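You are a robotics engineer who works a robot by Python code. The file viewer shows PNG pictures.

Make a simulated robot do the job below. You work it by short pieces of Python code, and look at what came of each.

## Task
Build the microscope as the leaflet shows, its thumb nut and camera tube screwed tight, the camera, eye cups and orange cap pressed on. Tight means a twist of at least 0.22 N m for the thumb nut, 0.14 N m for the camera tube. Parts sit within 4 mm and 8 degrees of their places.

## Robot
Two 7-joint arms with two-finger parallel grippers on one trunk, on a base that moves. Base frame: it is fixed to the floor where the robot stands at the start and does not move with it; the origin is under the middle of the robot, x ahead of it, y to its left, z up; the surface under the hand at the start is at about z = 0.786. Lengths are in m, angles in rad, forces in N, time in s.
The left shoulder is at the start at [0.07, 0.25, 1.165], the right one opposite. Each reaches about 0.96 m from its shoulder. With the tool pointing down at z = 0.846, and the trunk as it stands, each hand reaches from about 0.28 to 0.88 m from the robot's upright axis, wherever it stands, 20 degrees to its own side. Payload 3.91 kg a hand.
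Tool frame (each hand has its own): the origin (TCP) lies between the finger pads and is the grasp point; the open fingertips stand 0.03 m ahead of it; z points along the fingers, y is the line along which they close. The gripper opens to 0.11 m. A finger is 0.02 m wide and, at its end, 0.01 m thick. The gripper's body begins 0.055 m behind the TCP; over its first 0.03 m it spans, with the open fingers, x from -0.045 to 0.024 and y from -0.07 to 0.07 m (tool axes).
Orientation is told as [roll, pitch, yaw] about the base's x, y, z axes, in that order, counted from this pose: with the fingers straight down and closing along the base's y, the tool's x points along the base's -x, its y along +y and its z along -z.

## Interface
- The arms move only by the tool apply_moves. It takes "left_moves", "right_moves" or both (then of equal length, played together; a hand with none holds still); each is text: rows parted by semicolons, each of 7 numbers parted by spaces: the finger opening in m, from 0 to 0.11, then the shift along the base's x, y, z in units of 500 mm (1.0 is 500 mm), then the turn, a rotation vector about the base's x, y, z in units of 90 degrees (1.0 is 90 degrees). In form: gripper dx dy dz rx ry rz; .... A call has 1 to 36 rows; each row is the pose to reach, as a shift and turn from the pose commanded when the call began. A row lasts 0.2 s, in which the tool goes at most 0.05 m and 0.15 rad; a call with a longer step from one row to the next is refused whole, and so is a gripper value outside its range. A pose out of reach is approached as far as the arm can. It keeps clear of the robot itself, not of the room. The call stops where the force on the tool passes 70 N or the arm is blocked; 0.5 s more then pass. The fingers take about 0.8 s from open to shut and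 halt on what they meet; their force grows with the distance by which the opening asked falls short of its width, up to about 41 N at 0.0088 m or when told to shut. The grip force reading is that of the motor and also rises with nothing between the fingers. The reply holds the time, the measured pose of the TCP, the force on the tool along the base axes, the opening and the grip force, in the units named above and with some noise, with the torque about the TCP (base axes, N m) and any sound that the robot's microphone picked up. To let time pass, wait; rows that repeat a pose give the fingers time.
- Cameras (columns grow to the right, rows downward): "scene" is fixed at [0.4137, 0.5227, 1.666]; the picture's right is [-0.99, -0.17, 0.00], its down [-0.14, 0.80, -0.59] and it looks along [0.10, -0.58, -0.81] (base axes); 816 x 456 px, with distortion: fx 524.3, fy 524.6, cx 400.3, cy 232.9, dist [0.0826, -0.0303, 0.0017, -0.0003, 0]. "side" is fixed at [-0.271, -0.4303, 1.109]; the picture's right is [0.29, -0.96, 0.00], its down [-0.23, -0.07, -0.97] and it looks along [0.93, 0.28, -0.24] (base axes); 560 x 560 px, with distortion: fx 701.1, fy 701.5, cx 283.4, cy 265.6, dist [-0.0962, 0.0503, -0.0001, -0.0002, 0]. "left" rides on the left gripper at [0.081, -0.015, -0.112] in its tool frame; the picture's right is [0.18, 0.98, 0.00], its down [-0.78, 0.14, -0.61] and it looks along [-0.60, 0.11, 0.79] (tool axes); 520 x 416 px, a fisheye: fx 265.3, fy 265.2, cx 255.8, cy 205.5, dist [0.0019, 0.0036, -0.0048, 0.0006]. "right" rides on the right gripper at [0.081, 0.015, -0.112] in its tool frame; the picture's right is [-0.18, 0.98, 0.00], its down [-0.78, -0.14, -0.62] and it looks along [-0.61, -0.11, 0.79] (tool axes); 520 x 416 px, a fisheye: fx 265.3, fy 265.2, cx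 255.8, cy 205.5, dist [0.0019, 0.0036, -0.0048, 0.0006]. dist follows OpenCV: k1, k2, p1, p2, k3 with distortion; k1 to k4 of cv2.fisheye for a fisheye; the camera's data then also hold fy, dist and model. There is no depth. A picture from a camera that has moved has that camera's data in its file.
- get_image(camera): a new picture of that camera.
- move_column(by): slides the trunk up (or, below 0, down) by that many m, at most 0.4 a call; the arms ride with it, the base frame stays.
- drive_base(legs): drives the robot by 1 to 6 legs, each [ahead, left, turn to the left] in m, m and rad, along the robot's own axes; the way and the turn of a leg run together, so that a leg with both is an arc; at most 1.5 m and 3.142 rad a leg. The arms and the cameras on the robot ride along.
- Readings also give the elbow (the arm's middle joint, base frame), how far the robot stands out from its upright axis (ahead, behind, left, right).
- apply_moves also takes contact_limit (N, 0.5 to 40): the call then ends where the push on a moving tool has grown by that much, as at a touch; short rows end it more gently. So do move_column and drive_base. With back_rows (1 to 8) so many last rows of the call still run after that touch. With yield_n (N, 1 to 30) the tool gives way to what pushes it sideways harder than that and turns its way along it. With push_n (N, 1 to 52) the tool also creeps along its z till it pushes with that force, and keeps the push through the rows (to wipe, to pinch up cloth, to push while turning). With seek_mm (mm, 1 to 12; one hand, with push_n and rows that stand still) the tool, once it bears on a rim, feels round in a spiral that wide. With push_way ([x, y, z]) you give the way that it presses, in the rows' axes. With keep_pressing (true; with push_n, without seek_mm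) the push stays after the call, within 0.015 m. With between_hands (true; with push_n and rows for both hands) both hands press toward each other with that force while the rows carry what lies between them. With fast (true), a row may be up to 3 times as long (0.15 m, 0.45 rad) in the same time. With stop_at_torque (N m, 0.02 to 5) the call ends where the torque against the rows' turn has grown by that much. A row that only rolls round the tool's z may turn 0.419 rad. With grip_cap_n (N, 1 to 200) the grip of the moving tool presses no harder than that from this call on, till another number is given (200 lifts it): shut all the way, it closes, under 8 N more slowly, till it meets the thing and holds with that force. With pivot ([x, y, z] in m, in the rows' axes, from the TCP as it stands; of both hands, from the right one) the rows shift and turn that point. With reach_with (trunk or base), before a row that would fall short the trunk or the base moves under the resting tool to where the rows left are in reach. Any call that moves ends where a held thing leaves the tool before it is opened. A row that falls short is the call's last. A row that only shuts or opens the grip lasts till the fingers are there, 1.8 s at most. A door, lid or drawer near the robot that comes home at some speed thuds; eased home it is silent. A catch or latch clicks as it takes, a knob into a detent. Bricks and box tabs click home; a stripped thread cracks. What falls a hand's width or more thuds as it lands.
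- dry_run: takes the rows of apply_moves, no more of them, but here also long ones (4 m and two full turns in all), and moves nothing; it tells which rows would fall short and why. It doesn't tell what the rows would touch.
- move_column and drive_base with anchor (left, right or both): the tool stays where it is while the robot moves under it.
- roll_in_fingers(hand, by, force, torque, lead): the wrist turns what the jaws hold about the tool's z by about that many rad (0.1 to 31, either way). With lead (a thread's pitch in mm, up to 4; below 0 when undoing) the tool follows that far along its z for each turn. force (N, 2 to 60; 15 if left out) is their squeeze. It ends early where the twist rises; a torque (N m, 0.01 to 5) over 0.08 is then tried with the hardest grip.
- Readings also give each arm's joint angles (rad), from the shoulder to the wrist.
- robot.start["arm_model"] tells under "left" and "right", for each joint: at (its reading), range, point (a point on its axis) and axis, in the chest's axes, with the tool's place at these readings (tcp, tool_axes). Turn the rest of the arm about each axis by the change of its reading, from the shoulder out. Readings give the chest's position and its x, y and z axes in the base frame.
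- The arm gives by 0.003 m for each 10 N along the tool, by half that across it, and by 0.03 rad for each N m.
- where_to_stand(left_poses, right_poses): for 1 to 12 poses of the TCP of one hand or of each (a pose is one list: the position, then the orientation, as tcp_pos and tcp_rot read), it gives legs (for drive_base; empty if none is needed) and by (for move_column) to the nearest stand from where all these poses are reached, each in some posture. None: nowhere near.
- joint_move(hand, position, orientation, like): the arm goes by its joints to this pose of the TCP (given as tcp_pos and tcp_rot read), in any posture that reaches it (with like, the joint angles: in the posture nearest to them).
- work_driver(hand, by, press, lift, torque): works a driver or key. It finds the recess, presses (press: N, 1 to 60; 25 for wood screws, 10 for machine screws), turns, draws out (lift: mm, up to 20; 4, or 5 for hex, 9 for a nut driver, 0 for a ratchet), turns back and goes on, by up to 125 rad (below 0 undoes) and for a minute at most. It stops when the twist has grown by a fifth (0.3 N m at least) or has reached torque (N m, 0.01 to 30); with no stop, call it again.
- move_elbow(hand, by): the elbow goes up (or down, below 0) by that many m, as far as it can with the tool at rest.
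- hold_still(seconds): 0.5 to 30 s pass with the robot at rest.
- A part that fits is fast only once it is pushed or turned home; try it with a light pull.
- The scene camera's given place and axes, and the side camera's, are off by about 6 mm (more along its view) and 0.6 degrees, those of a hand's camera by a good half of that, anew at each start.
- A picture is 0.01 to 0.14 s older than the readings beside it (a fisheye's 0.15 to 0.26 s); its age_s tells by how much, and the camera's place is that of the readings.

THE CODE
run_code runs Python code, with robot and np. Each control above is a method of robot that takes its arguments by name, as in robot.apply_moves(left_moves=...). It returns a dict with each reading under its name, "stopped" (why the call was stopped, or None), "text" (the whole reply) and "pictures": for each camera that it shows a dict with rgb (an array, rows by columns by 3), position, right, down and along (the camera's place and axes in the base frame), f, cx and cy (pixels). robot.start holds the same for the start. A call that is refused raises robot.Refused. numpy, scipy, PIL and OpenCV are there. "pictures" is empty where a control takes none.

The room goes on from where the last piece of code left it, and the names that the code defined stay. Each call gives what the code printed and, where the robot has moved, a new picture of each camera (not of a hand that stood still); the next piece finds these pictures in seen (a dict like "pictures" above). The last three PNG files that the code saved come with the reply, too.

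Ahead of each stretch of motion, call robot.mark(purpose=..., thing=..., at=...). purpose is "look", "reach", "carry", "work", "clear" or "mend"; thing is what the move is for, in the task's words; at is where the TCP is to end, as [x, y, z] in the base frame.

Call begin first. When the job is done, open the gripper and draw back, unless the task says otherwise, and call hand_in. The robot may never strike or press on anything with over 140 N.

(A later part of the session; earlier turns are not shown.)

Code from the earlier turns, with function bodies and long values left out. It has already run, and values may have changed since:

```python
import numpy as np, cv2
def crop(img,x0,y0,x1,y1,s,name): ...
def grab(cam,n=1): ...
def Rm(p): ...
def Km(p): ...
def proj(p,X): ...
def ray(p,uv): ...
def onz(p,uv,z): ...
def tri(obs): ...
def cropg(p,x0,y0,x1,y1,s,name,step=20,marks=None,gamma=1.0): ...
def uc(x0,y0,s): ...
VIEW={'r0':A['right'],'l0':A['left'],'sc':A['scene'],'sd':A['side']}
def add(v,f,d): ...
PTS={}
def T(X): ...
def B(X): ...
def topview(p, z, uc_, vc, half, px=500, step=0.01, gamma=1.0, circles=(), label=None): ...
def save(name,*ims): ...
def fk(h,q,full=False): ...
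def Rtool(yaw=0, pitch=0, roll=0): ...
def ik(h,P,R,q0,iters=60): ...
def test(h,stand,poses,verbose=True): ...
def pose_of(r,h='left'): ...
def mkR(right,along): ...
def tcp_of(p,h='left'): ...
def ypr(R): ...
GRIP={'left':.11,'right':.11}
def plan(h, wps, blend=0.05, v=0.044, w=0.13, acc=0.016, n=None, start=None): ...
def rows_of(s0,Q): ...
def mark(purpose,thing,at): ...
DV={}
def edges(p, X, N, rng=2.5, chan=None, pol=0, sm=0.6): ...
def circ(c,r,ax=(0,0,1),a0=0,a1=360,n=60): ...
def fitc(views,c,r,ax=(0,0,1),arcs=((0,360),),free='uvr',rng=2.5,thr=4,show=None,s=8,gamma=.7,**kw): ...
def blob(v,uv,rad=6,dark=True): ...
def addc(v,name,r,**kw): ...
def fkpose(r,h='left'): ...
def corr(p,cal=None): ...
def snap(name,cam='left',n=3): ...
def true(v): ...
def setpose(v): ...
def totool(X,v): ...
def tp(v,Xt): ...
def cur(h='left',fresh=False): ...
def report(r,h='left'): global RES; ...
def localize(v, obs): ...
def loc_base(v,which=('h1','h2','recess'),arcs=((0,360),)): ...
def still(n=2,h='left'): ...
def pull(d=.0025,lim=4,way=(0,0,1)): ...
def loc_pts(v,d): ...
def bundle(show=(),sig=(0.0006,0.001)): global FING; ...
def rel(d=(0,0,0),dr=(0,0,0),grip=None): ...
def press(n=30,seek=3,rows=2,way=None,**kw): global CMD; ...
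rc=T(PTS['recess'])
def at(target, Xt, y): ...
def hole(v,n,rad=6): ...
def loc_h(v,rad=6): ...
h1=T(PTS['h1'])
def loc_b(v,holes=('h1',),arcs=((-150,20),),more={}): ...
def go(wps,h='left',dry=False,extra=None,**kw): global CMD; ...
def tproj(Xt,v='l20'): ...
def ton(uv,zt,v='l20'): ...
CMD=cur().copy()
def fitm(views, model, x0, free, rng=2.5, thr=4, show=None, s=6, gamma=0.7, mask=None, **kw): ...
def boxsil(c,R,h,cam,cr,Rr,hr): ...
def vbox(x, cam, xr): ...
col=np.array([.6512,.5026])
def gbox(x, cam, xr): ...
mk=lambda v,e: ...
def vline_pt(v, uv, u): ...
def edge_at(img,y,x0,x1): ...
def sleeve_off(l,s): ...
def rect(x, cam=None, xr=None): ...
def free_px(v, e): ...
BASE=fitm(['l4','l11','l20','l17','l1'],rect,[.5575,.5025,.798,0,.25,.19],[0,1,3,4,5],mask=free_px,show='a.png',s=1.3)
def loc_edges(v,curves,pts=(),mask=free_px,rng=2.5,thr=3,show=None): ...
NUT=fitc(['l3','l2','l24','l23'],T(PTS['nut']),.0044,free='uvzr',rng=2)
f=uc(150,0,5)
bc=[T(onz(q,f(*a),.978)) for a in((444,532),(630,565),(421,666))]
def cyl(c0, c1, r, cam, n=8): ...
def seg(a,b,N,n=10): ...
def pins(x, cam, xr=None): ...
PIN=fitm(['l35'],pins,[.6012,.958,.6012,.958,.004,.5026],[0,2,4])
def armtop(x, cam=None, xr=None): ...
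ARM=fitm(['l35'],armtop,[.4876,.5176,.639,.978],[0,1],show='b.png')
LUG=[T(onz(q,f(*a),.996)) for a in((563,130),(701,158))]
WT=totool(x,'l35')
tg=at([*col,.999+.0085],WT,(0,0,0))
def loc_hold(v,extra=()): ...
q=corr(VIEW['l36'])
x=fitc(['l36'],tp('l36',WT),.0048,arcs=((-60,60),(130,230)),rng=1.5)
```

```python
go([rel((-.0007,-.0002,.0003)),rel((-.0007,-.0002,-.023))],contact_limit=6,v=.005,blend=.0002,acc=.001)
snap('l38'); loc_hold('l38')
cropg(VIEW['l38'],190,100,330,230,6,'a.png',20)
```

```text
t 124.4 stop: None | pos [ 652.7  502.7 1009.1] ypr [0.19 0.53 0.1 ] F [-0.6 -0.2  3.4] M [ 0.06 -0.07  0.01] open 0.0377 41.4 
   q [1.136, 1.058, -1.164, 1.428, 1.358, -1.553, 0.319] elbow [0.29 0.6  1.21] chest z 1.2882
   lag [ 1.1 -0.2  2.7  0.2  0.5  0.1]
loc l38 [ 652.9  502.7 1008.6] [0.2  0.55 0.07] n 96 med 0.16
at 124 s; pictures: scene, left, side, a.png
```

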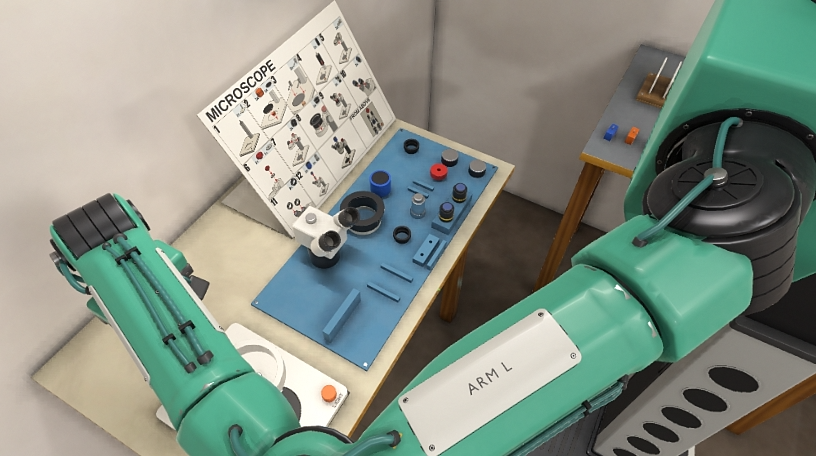

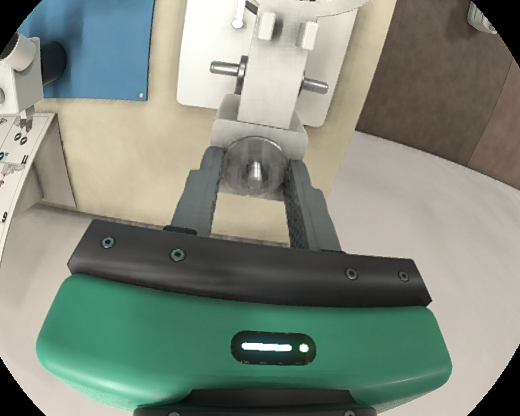

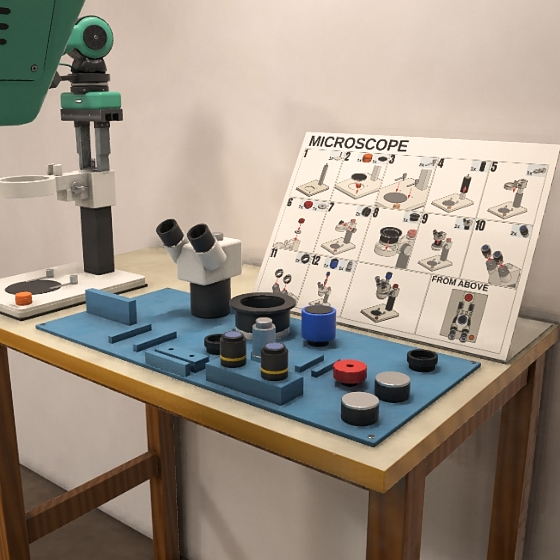

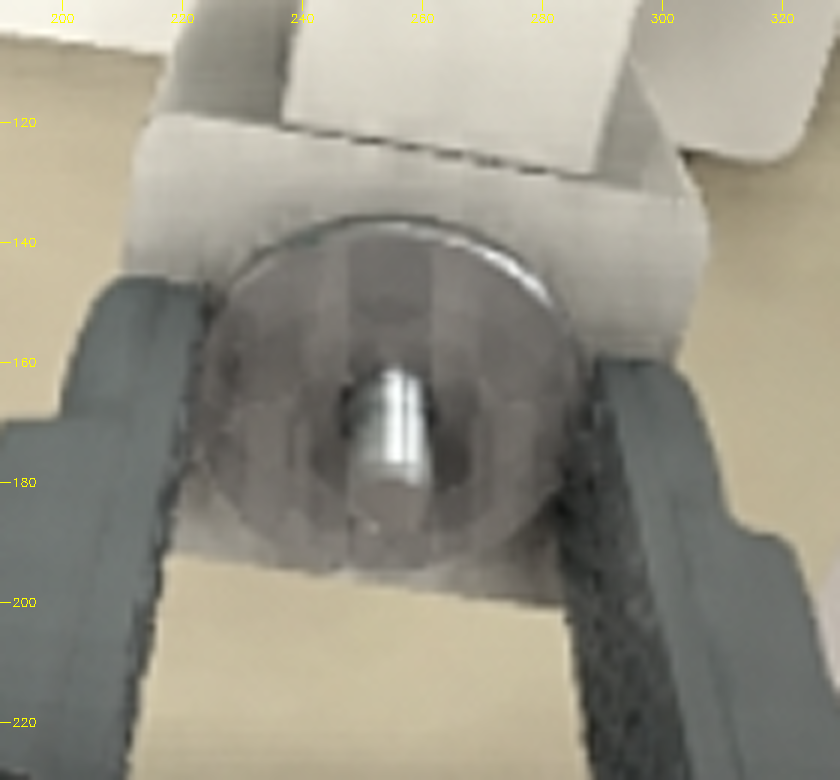

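```python
mark('clear','washer',[.652,.503,1.07])
go([rel((0,0,.002),grip=.05)],n=1)
mark('reach','thumb nut',[NUT[0],NUT[1],.8245])
go([[.651,.503,1.08,0,0,0,.05],[.56,.24,1.045,25,0,0,.05],[NUT[0],NUT[1]+.01,.95,50,0,0,.05],[NUT[0],NUT[1],.88,50,0,0,.05],[NUT[0],NUT[1],.848,50,0,0,.05]],blend=[.03,.1,.05,.01],acc=.012,extra=[.05])
snap('l39')
loc_pts('l39',dict(nut=dict(r=.0044),sB=blob('l39',proj(corr(VIEW['l39']),PTS['sB'])[0],4)))
x=fitc(['l39'],NUT[:3],.0195,arcs=((-30,130),),free='r')
cropg(VIEW['l39'],100,40,380,240,5,'a.png',20)
```

```text
t 125.1 stop: None | pos [ 652.7  502.5 1009.1] ypr [ 0.17  0.02 -0.12] F [ 0.  -0.3  0.8] M [ 0.   -0.01  0.02] open 0.0496 0.0 
   q [1.138, 1.058, -1.164, 1.424, 1.363, -1.56, 0.316] elbow [0.29 0.6  1.21] chest z 1.2881
   lag [ 1.  -0.3  0.8  0.2  0.  -0.1]
t 130.3 stop: None | pos [ 534.2 -101.9  849.1] ypr [49.81  0.12  0.06] F [0.1 0.7 0.8] M [-0.01 -0.03  0.  ] open 0.0496 0.1 
   q [0.955, 0.033, -1.452, 1.407, 0.946, -1.553, 2.201] elbow [0.43 0.25 1.06] chest z 1.2872
   lag [ 1.5 -0.1  1.1 -0.2  0.1  0.1]
circle [ 533.19 -100.88  807.36    4.68] n 72 med res 0.29
loc l39 [ 533.9 -102.2  848. ] [49.83  0.16  0.07] res [-0.  -0.   0.1  0. ]
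circle [ 532.65 -101.81  807.45   18.51] n 32 med res 0.20
at 130 s; pictures: scene, left, side, a.png
```

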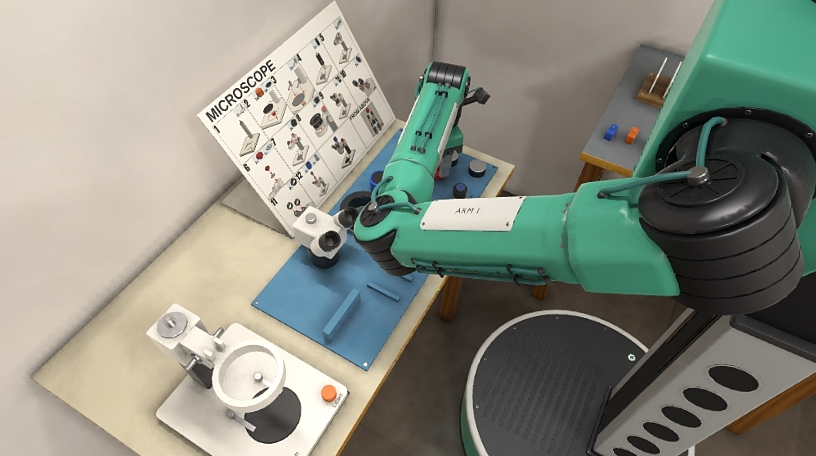

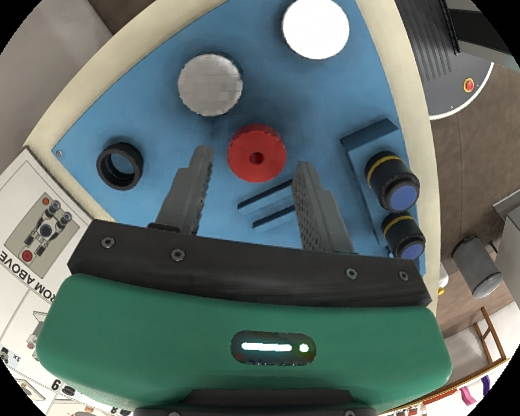

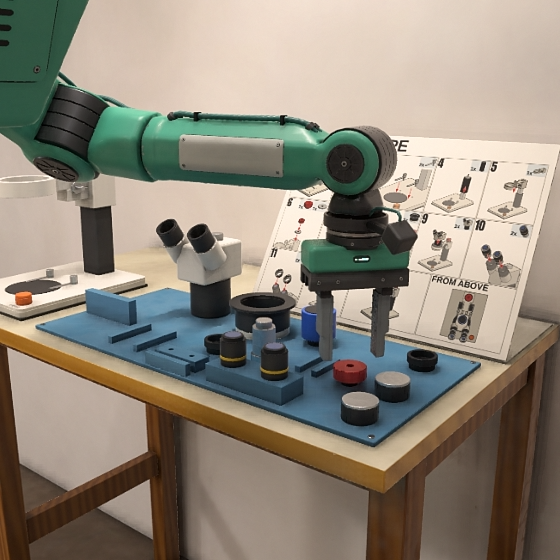

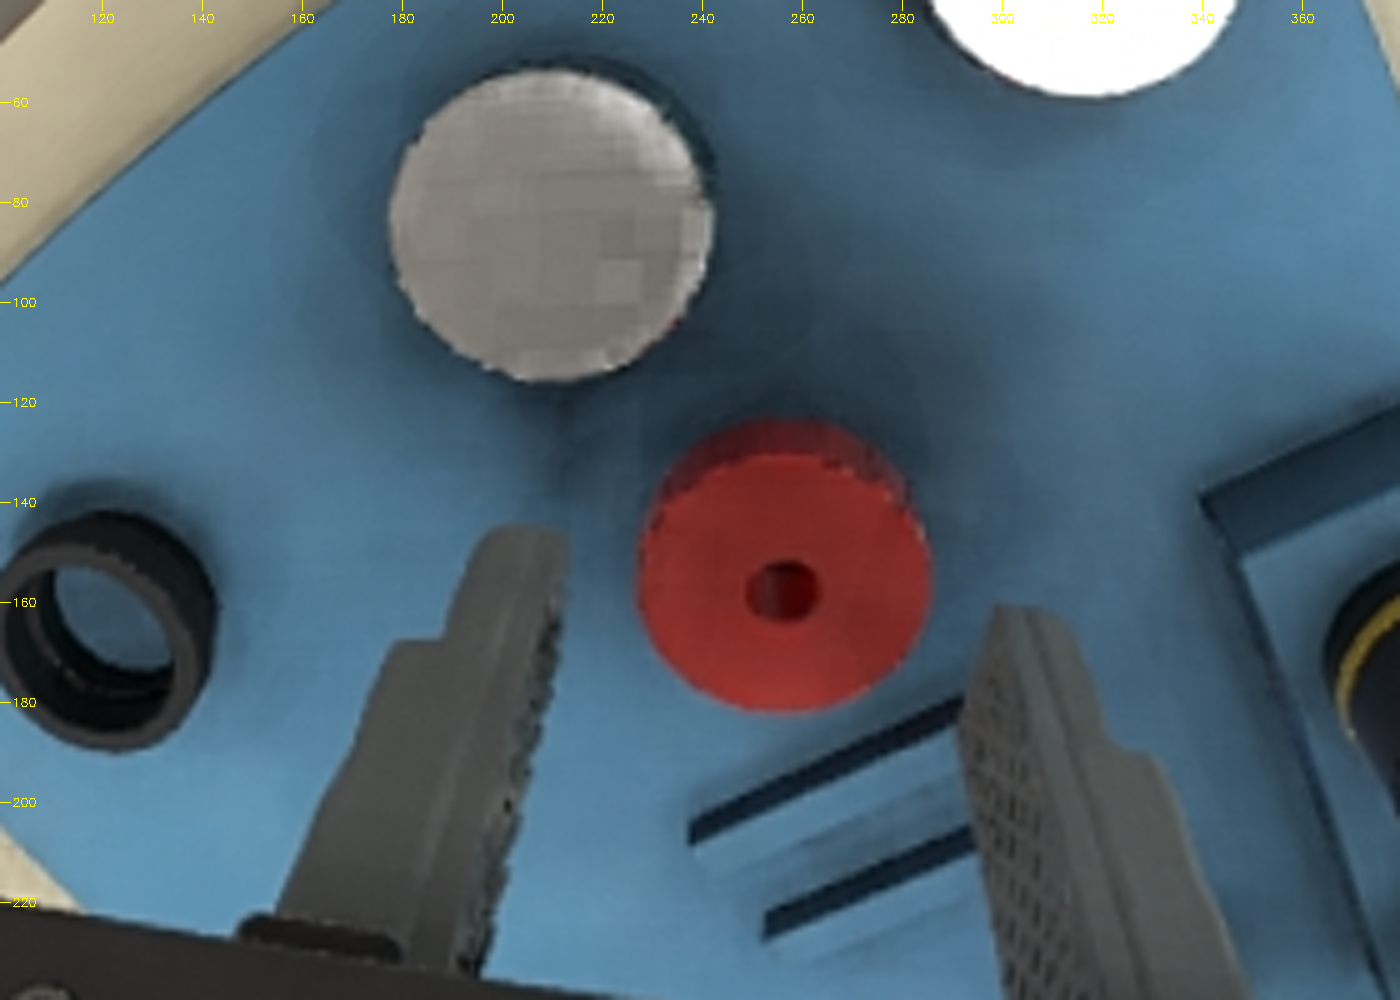

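```python
K2=fitc([('l39',((-60,120),)),('l33',((-150,-30),)),'sc',('sd',((-60,60),))],T(PTS['knob2']),.0195,free='uvzr')
K1=fitc(['l39',('l2',((-180,0),)),'sc',('sd',((-60,60),))],T(PTS['knob1']),.0195,free='uvzr')
CMD[:3]+=[.0009,-.0003,.0004]
go([[NUT[0],NUT[1],.8245,50,0,0,.048]],acc=.007,extra=[.048,0.0])
snap('l40'); loc_pts('l40',dict(sB=blob('l40',proj(corr(VIEW['l40']),PTS['sB'])[0],4),knob2=dict(r=K2[3],arcs=((-60,120),),free='uv')))
x=fitc(['l40'],NUT[:3],.0044); NT=totool(x,'l40'); x=fitc(['l40'],NUT[:3],.0185,arcs=((-20,110),(180,260))); print(NT*1000,totool(x,'l40')*1000)
NB=NT+[0,0,.0218]
tg=at([*col,.999+.006],NB,(50,-.2,0))
mark('carry','thumb nut',tg-[0,0,.02,0,0,0])
go([rel((0,0,.16)),[.60,.27,1.08,50,0,0],tg+[0,-.005,.035,0,0,0],tg+[0,0,.015,0,0,0],tg],blend=[.07,.08,.015,.005],acc=.011,extra=[0])
snap('l41'); snap('sd11','side',3)
cropg(VIEW['l41'],130,0,430,230,4,'a.png',20)
cropg(VIEW['sd11'],60,120,130,200,10,'b.png',10)
```

```text
circle [ 532.41 -156.37  806.58   18.64] n 150 med res 0.25
circle [ 463.67 -157.57  806.49   18.61] n 179 med res 0.21
t 132.2 stop: None | pos [ 533.4 -102.2  824. ] ypr [50.07  0.41  0.03] F [-1.1  0.3  0.5] M [0.02 0.02 0.01] open 0.036 41.0 
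   q [0.927, 0.024, -1.468, 1.367, 0.915, -1.518, 2.189] elbow [0.42 0.25 1.05] chest z 1.2872
   lag [ 0.8 -0.3 -0.5  0.1  0.4  0. ]
circle [ 532.78 -157.1   805.46   18.64] n 36 med res 0.18
loc l40 [ 533.7 -101.6  823.6] [50.2   0.45 -0.01] res [ 0.4  1.2 -0.1 -0.1]
circle [ 532.98 -102.91  807.45    4.52] n 72 med res 0.20
circle [ 532.86 -103.12  807.45   18.69] n 42 med res 0.20
[ 1.591  -0.3385 16.1454] [ 1.8334 -0.3772 16.1436]
t 137.6 stop: None | pos [ 652.7  505.1 1044. ] ypr [50.05  0.22  0.02] F [-0.1  0.2  0. ] M [-0.01 -0.01  0.03] open 0.036 41.7 
   q [1.176, 1.066, -1.126, 1.443, 1.368, -1.635, 1.19] elbow [0.29 0.6  1.21] chest z 1.2872
   lag [0.7 1.  1.1 0.1 0.4 0. ]
at 138 s; pictures: scene, left, side, a.png, b.png
```

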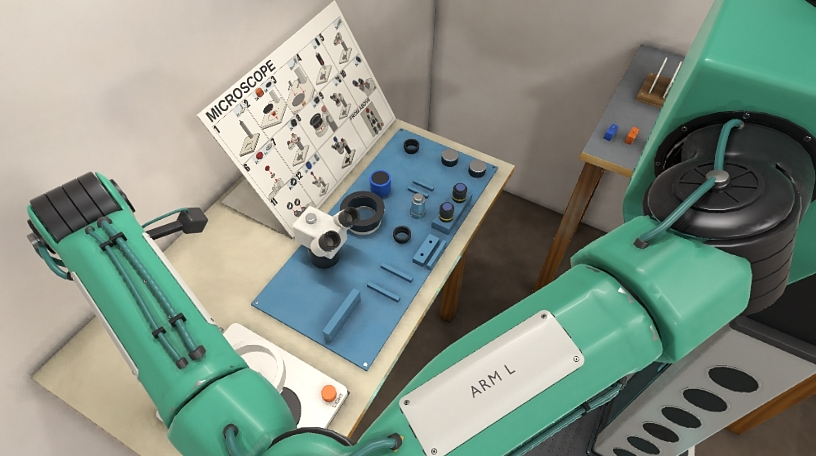

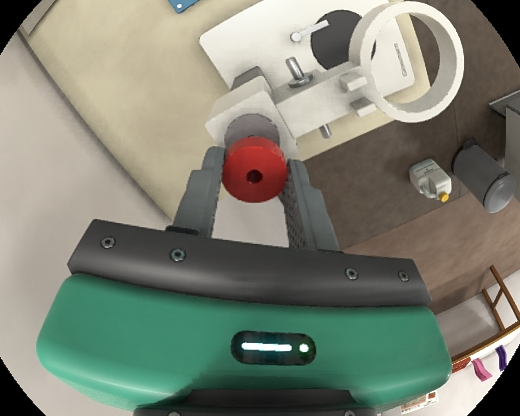

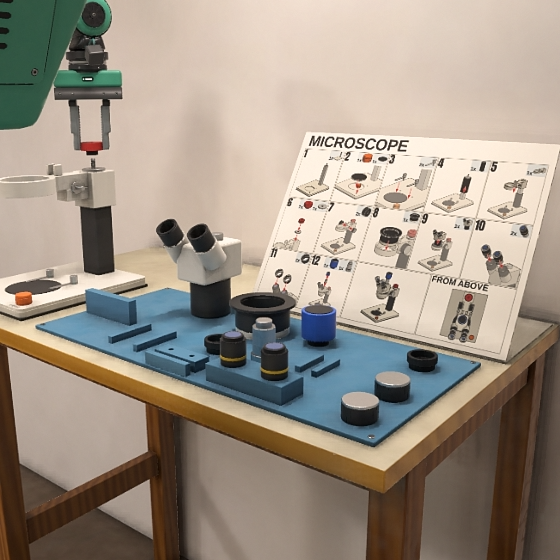

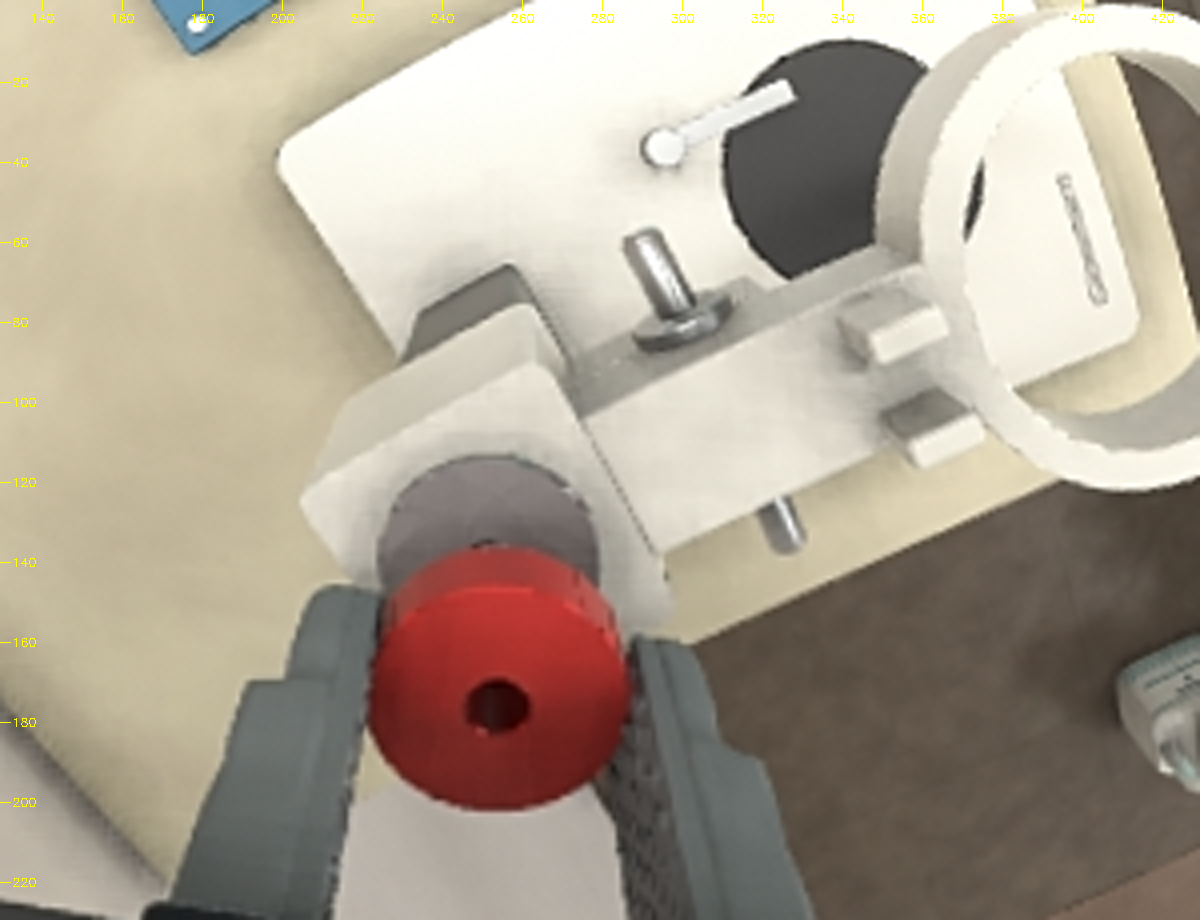

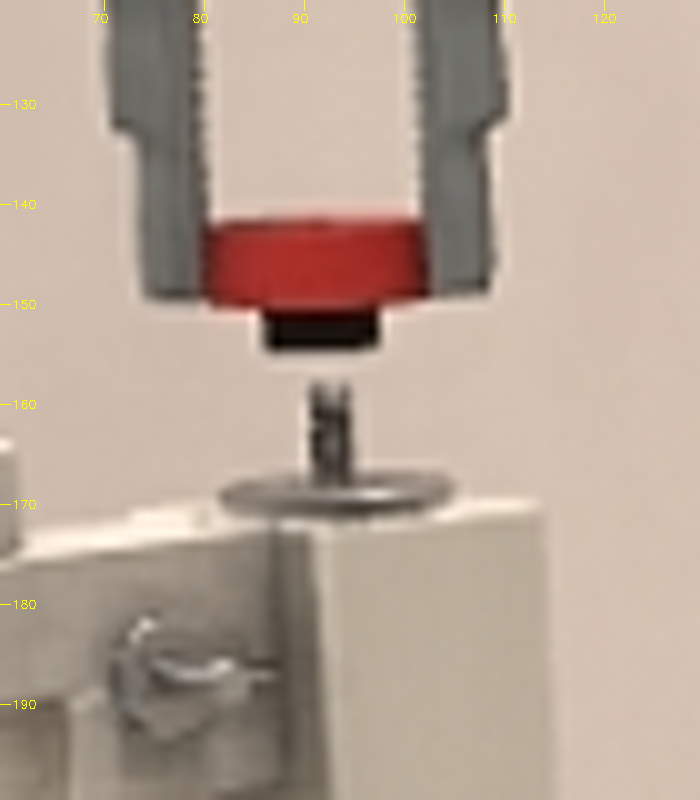

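```python
v='l41'; cam=T(corr(VIEW[v])['position'])
loc_edges(v,rect(BASE)+pins(PIN,cam)[:2]+armtop(ARM)[:2]+[circ(rc,.0456,a0=-150,a1=-60,n=20)],[(T(PTS['sD']),blob(v,proj(corr(VIEW[v]),PTS['sD'])[0],3,False)),(h1+[0,0,.0133],uc(130,0,4)(665,147))],mask=lambda v_,e:(e[:,1]<135)&free_px(v_,e),show='a.png')
x=fitc([v],tp(v,NT),.0045); print(totool(x,v)*1000)
x=fitc([v],tp(v,NT),.0187,arcs=((-20,110),(180,260))); print(totool(x,v)*1000)
x=fitc([v],[*col,.9824],.02,arcs=((140,320),),free='uv')
print('nut minus stud',(tp(v,NB)[:2]-col)*1000,CMD)
g=VIEW['sd11']['rgb'].astype(float); print([(edge_at(g,y,83,89)+edge_at(g,y,95,101))/2 for y in(152,153)],[(edge_at(g,y,87,91.5)+edge_at(g,y,94,98))/2 for y in(160,162,164)])
RG=fitc([v,'sc10'],[.5162,.5026,.977],.0385,free='uvzr',show='b.png')
```

```text
loc l41 [ 651.5  505.8 1044.2] [50.04  0.19 -0.07] n 104 med 0.17
circle [ 650.59  504.25 1028.07    4.4 ] n 72 med res 0.12
[ 1.7832 -0.2746 16.1389]
circle [ 650.58  504.18 1028.07   18.73] n 41 med res 0.13
[ 1.8465 -0.3086 16.1388]
circle [651.08 501.88 982.4   20.  ] n 36 med res 0.14
nut minus stud [-0.3721  1.8005] [ 0.652   0.5041  1.0429 50.     -0.2     0.    ]
[91.69999999999985, 91.69999999999985] [92.2499999999999, 92.39999999999989, 92.2499999999999]
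circle [515.93 502.32 977.13  38.37] n 141 med res 0.19
at 138 s; pictures: a.png, b.png
```

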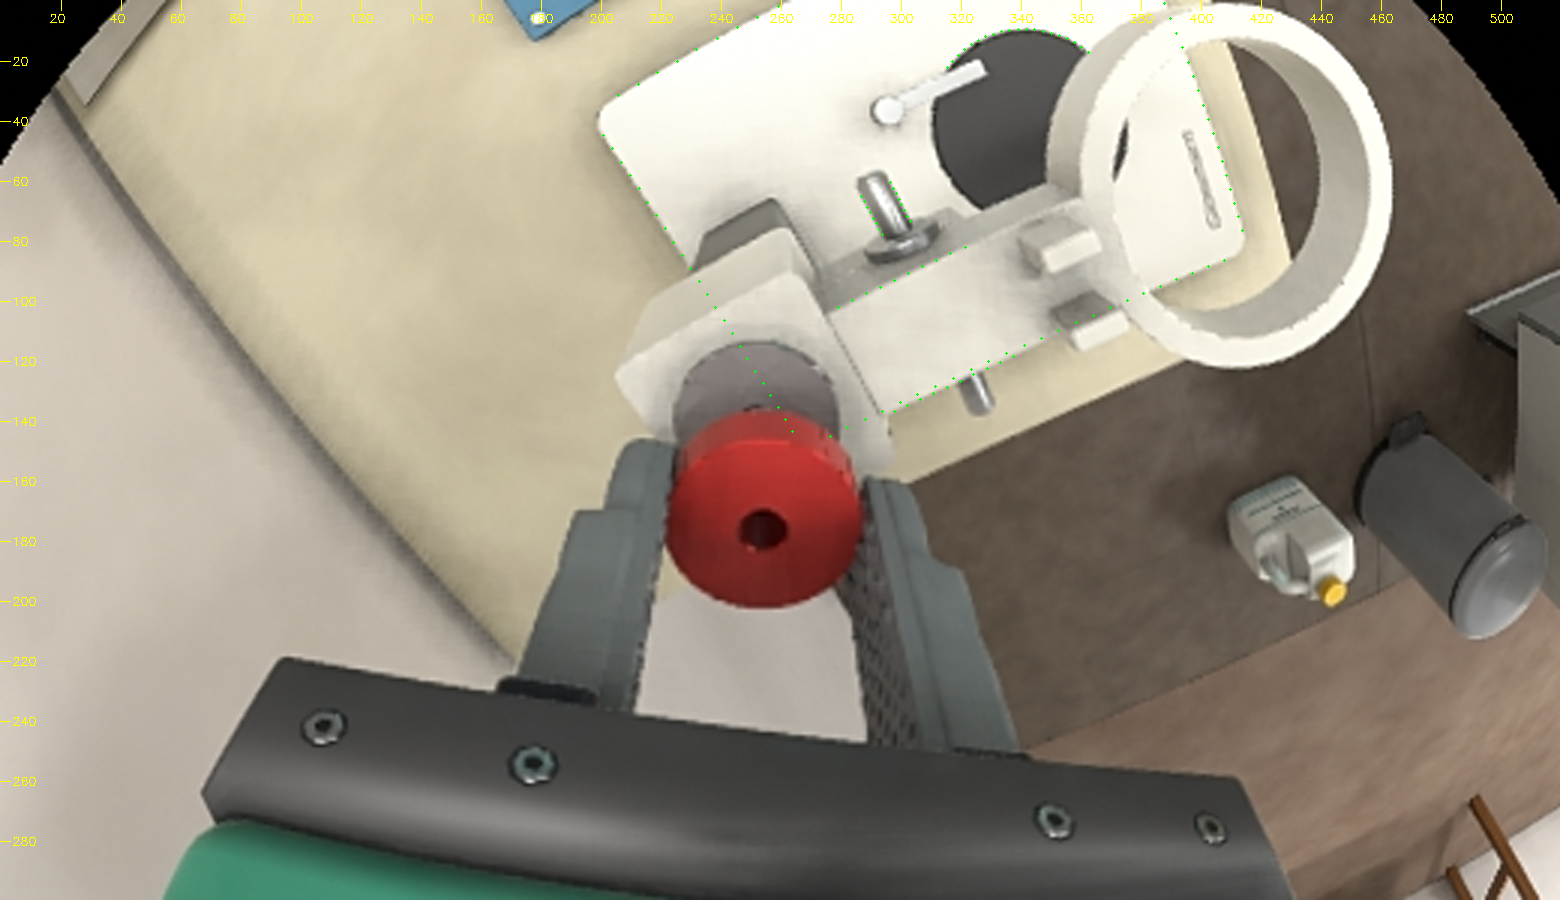

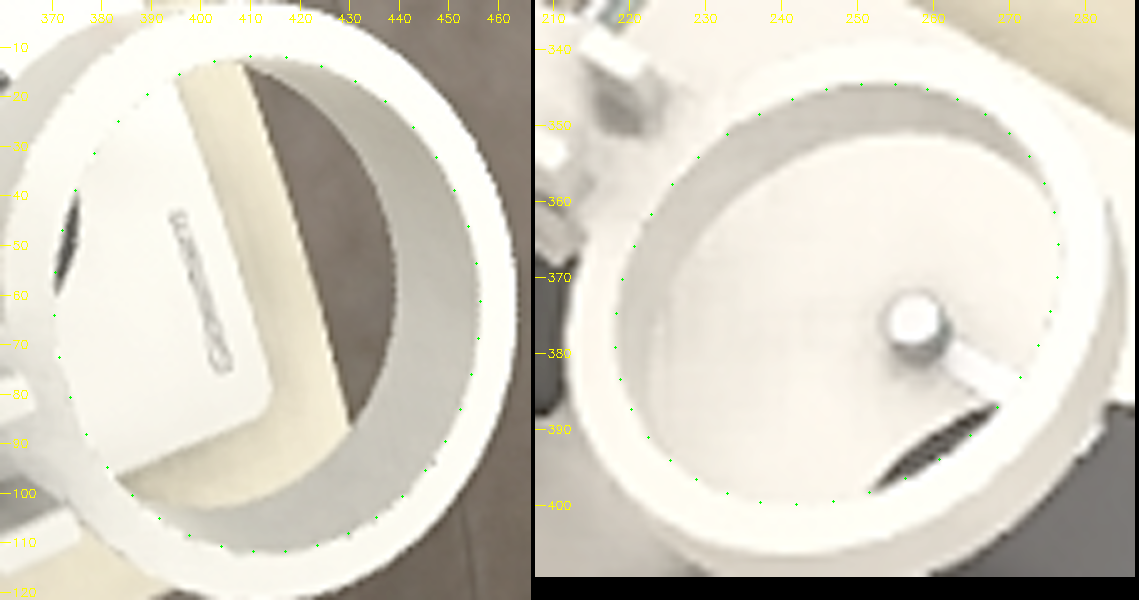

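```python
NB=np.array([.0018,-.0003,.038])
def loc_hold2(v):
    cam=T(corr(VIEW[v])['position'])
    loc_edges(v,rect(BASE)+pins(PIN,cam)[:2]+armtop(ARM)[:2]+[circ(rc,.0456,a0=-150,a1=-60,n=20),circ(RG[:3],RG[3],a0=100,a1=400,n=40)],[(T(PTS['sD']),blob(v,proj(corr(VIEW[v]),PTS['sD'])[0],3,False))],mask=lambda v_,e:(e[:,1]<135)&free_px(v_,e))
go([rel((.0002,-.0007,-.003))],n=2,extra=[0])
snap('l42'); loc_hold2('l42'); print('nut minus stud',(tp('l42',NB)[:2]-col)*1000,CMD)
```

```text
t 138.3 stop: None | pos [ 653.2  504.2 1040.4] ypr [50.07  0.26 -0.01] F [ 0.6  0.1 -0.6] M [-0.   -0.02  0.02] open 0.036 40.9 
   q [1.171, 1.063, -1.127, 1.442, 1.367, -1.63, 1.19] elbow [0.29 0.6  1.21] chest z 1.2872
   lag [ 0.9  0.8  0.5  0.1  0.5 -0. ]
loc l42 [ 652.2  504.5 1041.7] [50.07  0.24 -0.11] n 145 med 0.18
nut minus stud [0.1959 0.3899] [ 0.6522  0.5034  1.0399 50.     -0.2     0.    ]
at 138 s; pictures: scene, left, side
```

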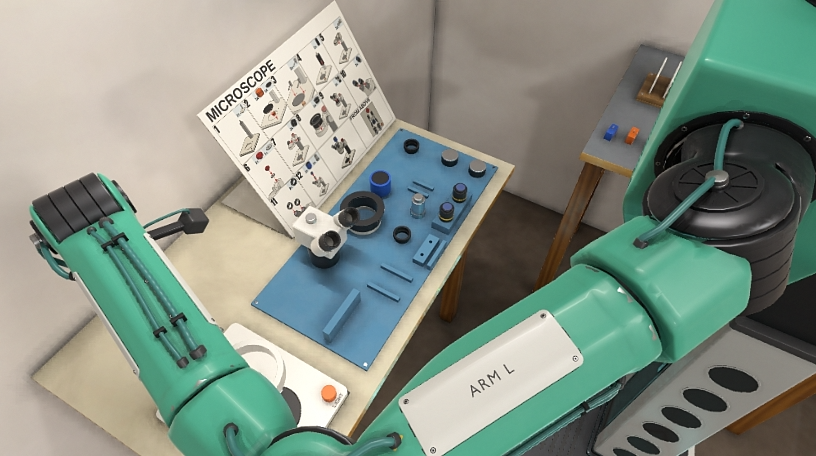

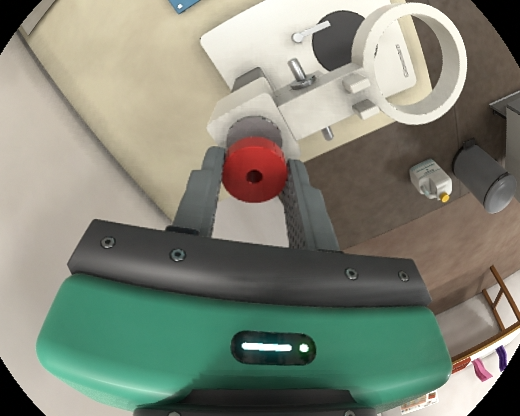

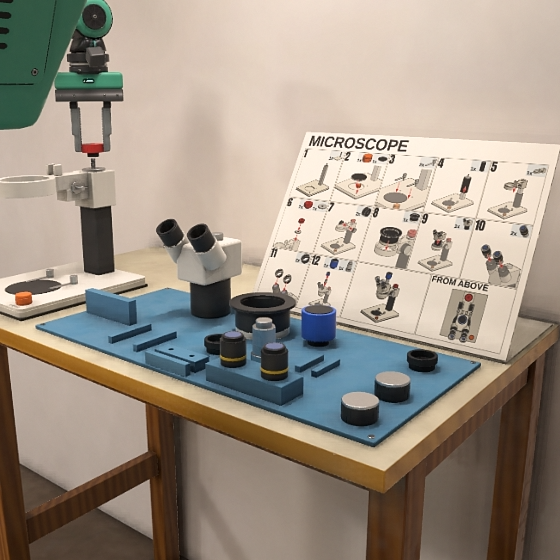

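```python
go([rel((-.0002,-.0001,-.021))],contact_limit=6,v=.004)
snap('l43'); loc_hold2('l43'); print('nut minus stud',(tp('l43',NB)[:2]-col)*1000,tp('l43',NB)[2]); snap('sd12','side',3)
cropg(VIEW['sd12'],60,120,130,200,10,'b.png',10)
```

```text
t 139.9 stop: stopped in row 6 (left hand): the force on the tool changed by as much as was asked; the commanded pose now lies on the row's line, as far along as the tool got | pos [ 651.6  503.6 1025.9] ypr [49.99  0.26 -0.11] F [ 1.1 -1.6 -0.5] M [-0.02 -0.11  0.03] open 0.036 40.7 
   q [1.147, 1.063, -1.127, 1.442, 1.358, -1.602, 1.19] elbow [0.29 0.6  1.21] chest z 1.2871
   > stopped in row 6 (left hand): the force on the tool changed by as much as was asked; the commanded pose now lies on the row's line, as far along as the tool got
loc l43 [ 651.3  503.7 1026.2] [50.04  0.29 -0.13] n 135 med 0.2
nut minus stud [-0.6024 -0.3423] 0.9881792953806696
at 140 s; pictures: scene, left, side, b.png
```

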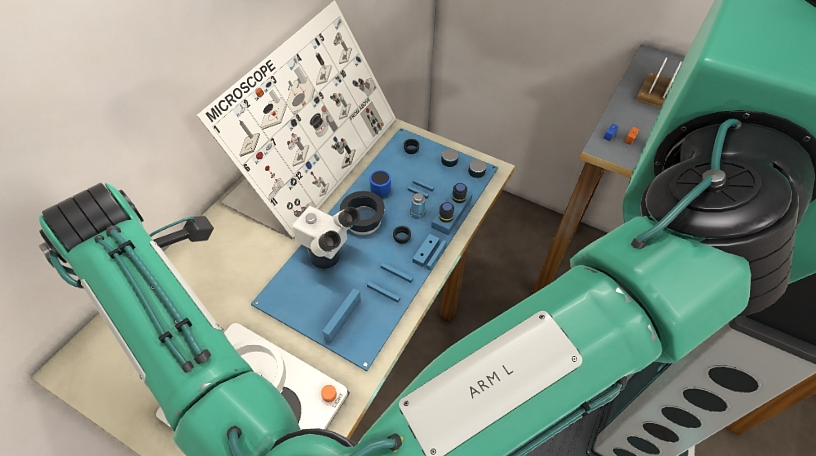

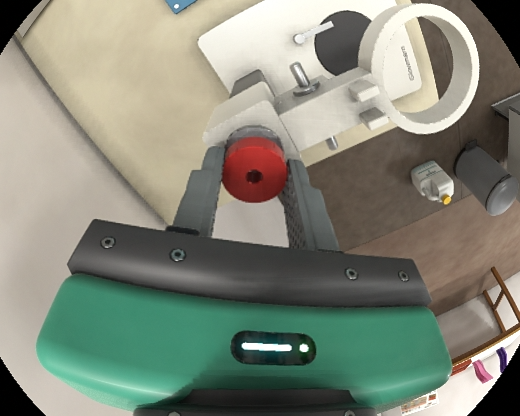

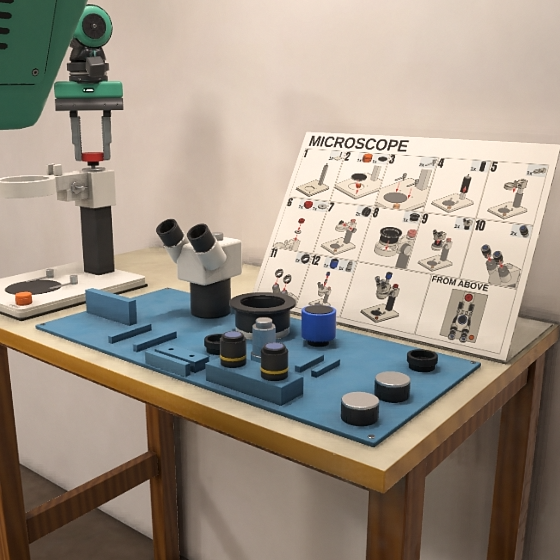

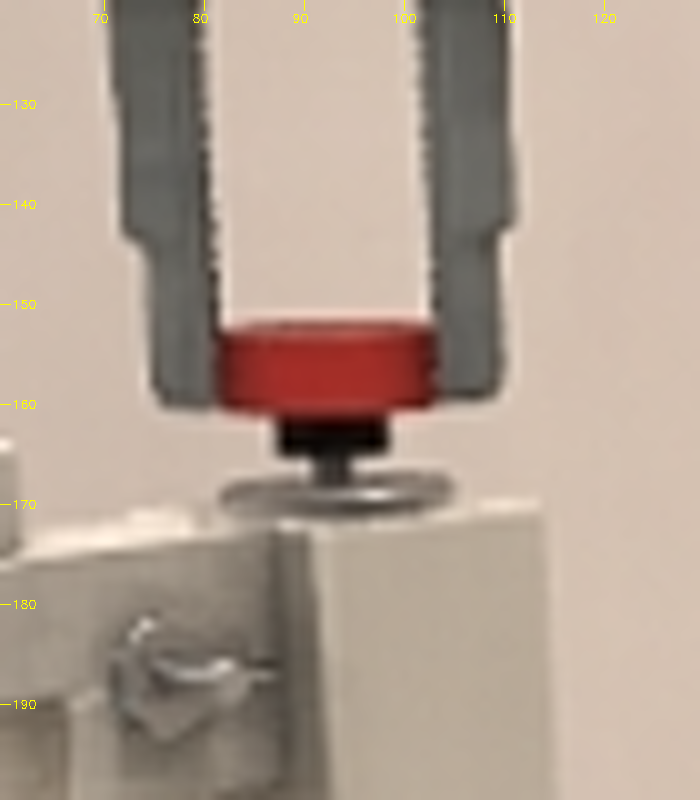

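```python
def turn(deg,push=5,tq=None,piv=None,step=22.,dry=False,grip=None,shift=(0,0,0)):
    global CMD
    n=int(np.ceil(abs(deg)/step))+1; w=np.ones(n); w[0]=w[-1]=.5; a=np.cumsum(w)/w.sum(); g=GRIP['left'] if grip is None else grip
    rows='; '.join('%.4f %.5f %.5f %.5f 0 0 %.5f'%(g,*(B(shift)*t/.5),deg*t/90) for t in a); kw={}
    if piv is not None: kw['pivot']=[float(x) for x in B(piv)]
    if dry: print(robot.dry_run(left_moves=rows)['text']); return
    if push: kw['push_n']=push
    if tq: kw['stop_at_torque']=tq
    r=report(robot.apply_moves(left_moves=rows,**kw)); GRIP['left']=g
    if push or r['stopped']: CMD=cur().copy()
    else: CMD[:3]+=shift; CMD[3]+=deg
    return r
P,R=true('l43'); piv=R@[.0018,-.0003,0]; print(piv)
turn(-228,dry=True)
mark('work','thumb nut',[.651,.503,1.021])
try: r=turn(-228,push=5,tq=.3,piv=piv)
except robot.Refused as e:
    print('refused',e)
snap('l44'); snap('sd13','side',3)
cropg(VIEW['sd13'],60,120,130,200,10,'b.png',10)
```

```text
[-0.0009 -0.0016 -0.    ]
every row is in reach
t 142.9 stop: None | pos [ 649.8  502.6 1025.5] ypr [-177.7    -0.14   -0.29] F [5.7 2.2 4.1] M [0.   0.   0.06] open 0.0361 40.2 
   q [1.175, 1.072, -1.175, 1.449, 1.374, -1.587, -2.777] elbow [0.29 0.6  1.21] chest z 1.2872
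at 143 s; pictures: scene, left, side, b.png
```

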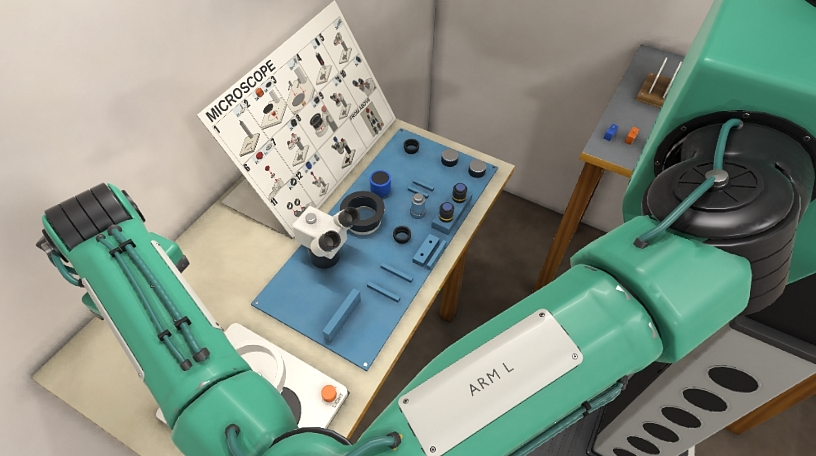

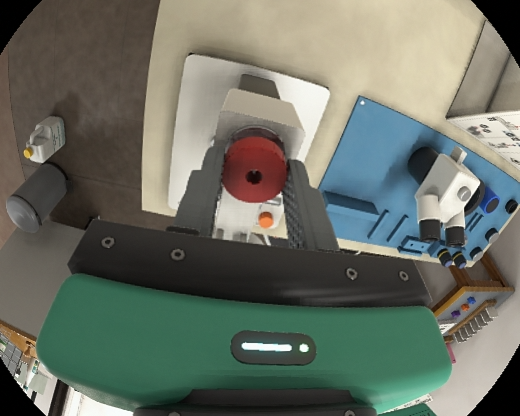

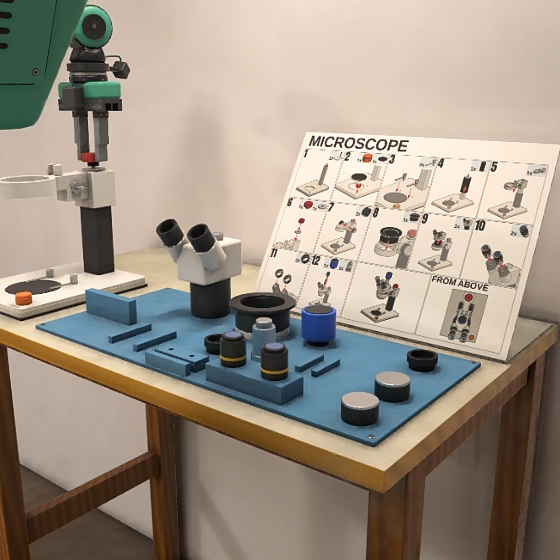

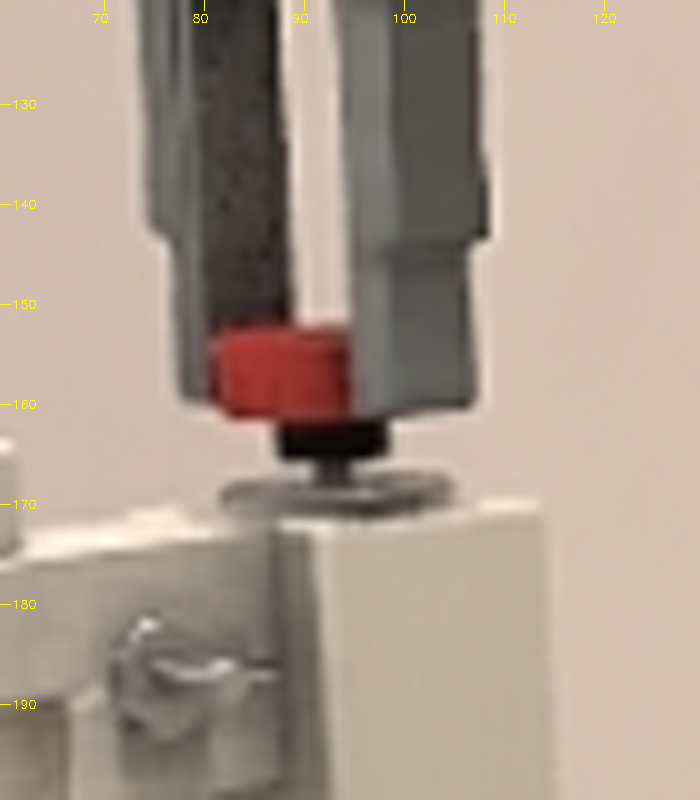

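```python
v='l44'
loc_edges(v,rect(BASE),[(T(PTS['sD']),blob(v,proj(corr(VIEW[v]),PTS['sD'])[0],3,False))],mask=lambda v_,e:(e[:,1]<205)&((e[:,0]<190)|(e[:,0]>312)|(e[:,1]<90)),show='a.png')
print('nut',tp(v,NB)*1000, 'stud in tool',totool([*col,.99],v)*1000)
for s in('sd12','sd13'):
    g=VIEW[s]['rgb'].astype(float).transpose(1,0,2); print([edge_at(g,x,163,167.3) for x in(88,89,97)],[edge_at(g,x,149,155) for x in(84,86)])
print(proj(corr(VIEW['sd13']),B([[*col,.9822],[*col,.9882]])))
```

```text
loc l44 [ 649.2  501.8 1025.4] [-177.64   -0.08   -0.2 ] n 34 med 0.58
nut [651.0004 502.3505 987.3797] stud in tool [ 2.0143 -0.5508 35.3838]
[165.19999999999987, 165.19999999999987, 164.8999999999999] [152.3999999999998, 151.79999999999984]
[165.49999999999986, 165.49999999999986, 165.29999999999987] [152.4999999999998, 152.19999999999982]
[[ 93.0232 167.6912]
 [ 92.8382 164.2116]]
at 143 s; pictures: a.png
```

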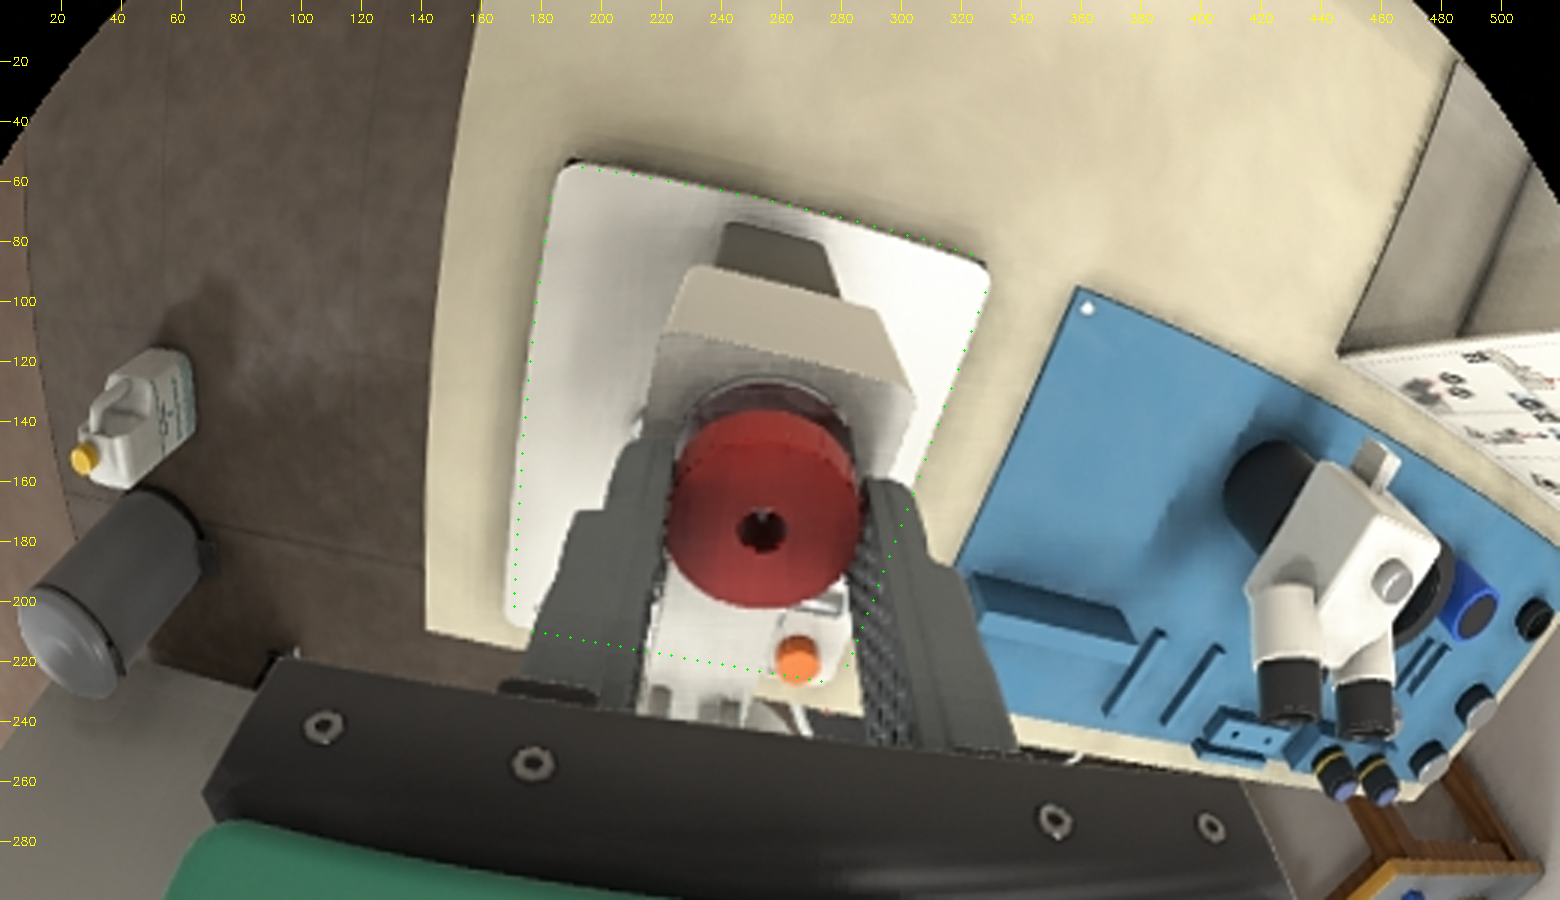

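```python
snap('sc13','scene',3)
for s in('sd9','sd12','sd13'): 
    g=VIEW[s]['rgb'].astype(float); m=np.clip((g[285:312,10:40,0]-g[285:312,10:40,2])-70,0,60); Y_,X_=np.mgrid[285:312,10:40]; print(s,(m*X_).sum()/m.sum(),(m*Y_).sum()/m.sum())
for s in('sc3','sc10','sc13'): 
    g=VIEW[s]['rgb'].astype(float); m=np.clip((g[380:408,315:345,0]-g[380:408,315:345,2])-70,0,60); Y_,X_=np.mgrid[380:408,315:345]; print(s,(m*X_).sum()/m.sum(),(m*Y_).sum()/m.sum())
print(VIEW['l44']['age_s'],DV['l44'])
save('a.png',cropg(VIEW['sd12'],0,160,160,330,5,None,20),cropg(VIEW['sd13'],0,160,160,330,5,None,20))
```

```text
sd9 22.90646877625315 297.63483618034167
sd12 22.91308940747143 297.4961106309421
sd13 22.946257924117702 297.5395023181001
sc3 328.30980321357646 392.86071493049286
sc10 328.39098875807736 392.7180667433832
sc13 328.38976031018683 392.7222418047233
0.178 [ 0.0012  0.0004  0.0004 -0.0005  0.0007 -0.0003]
at 143 s; pictures: a.png
```

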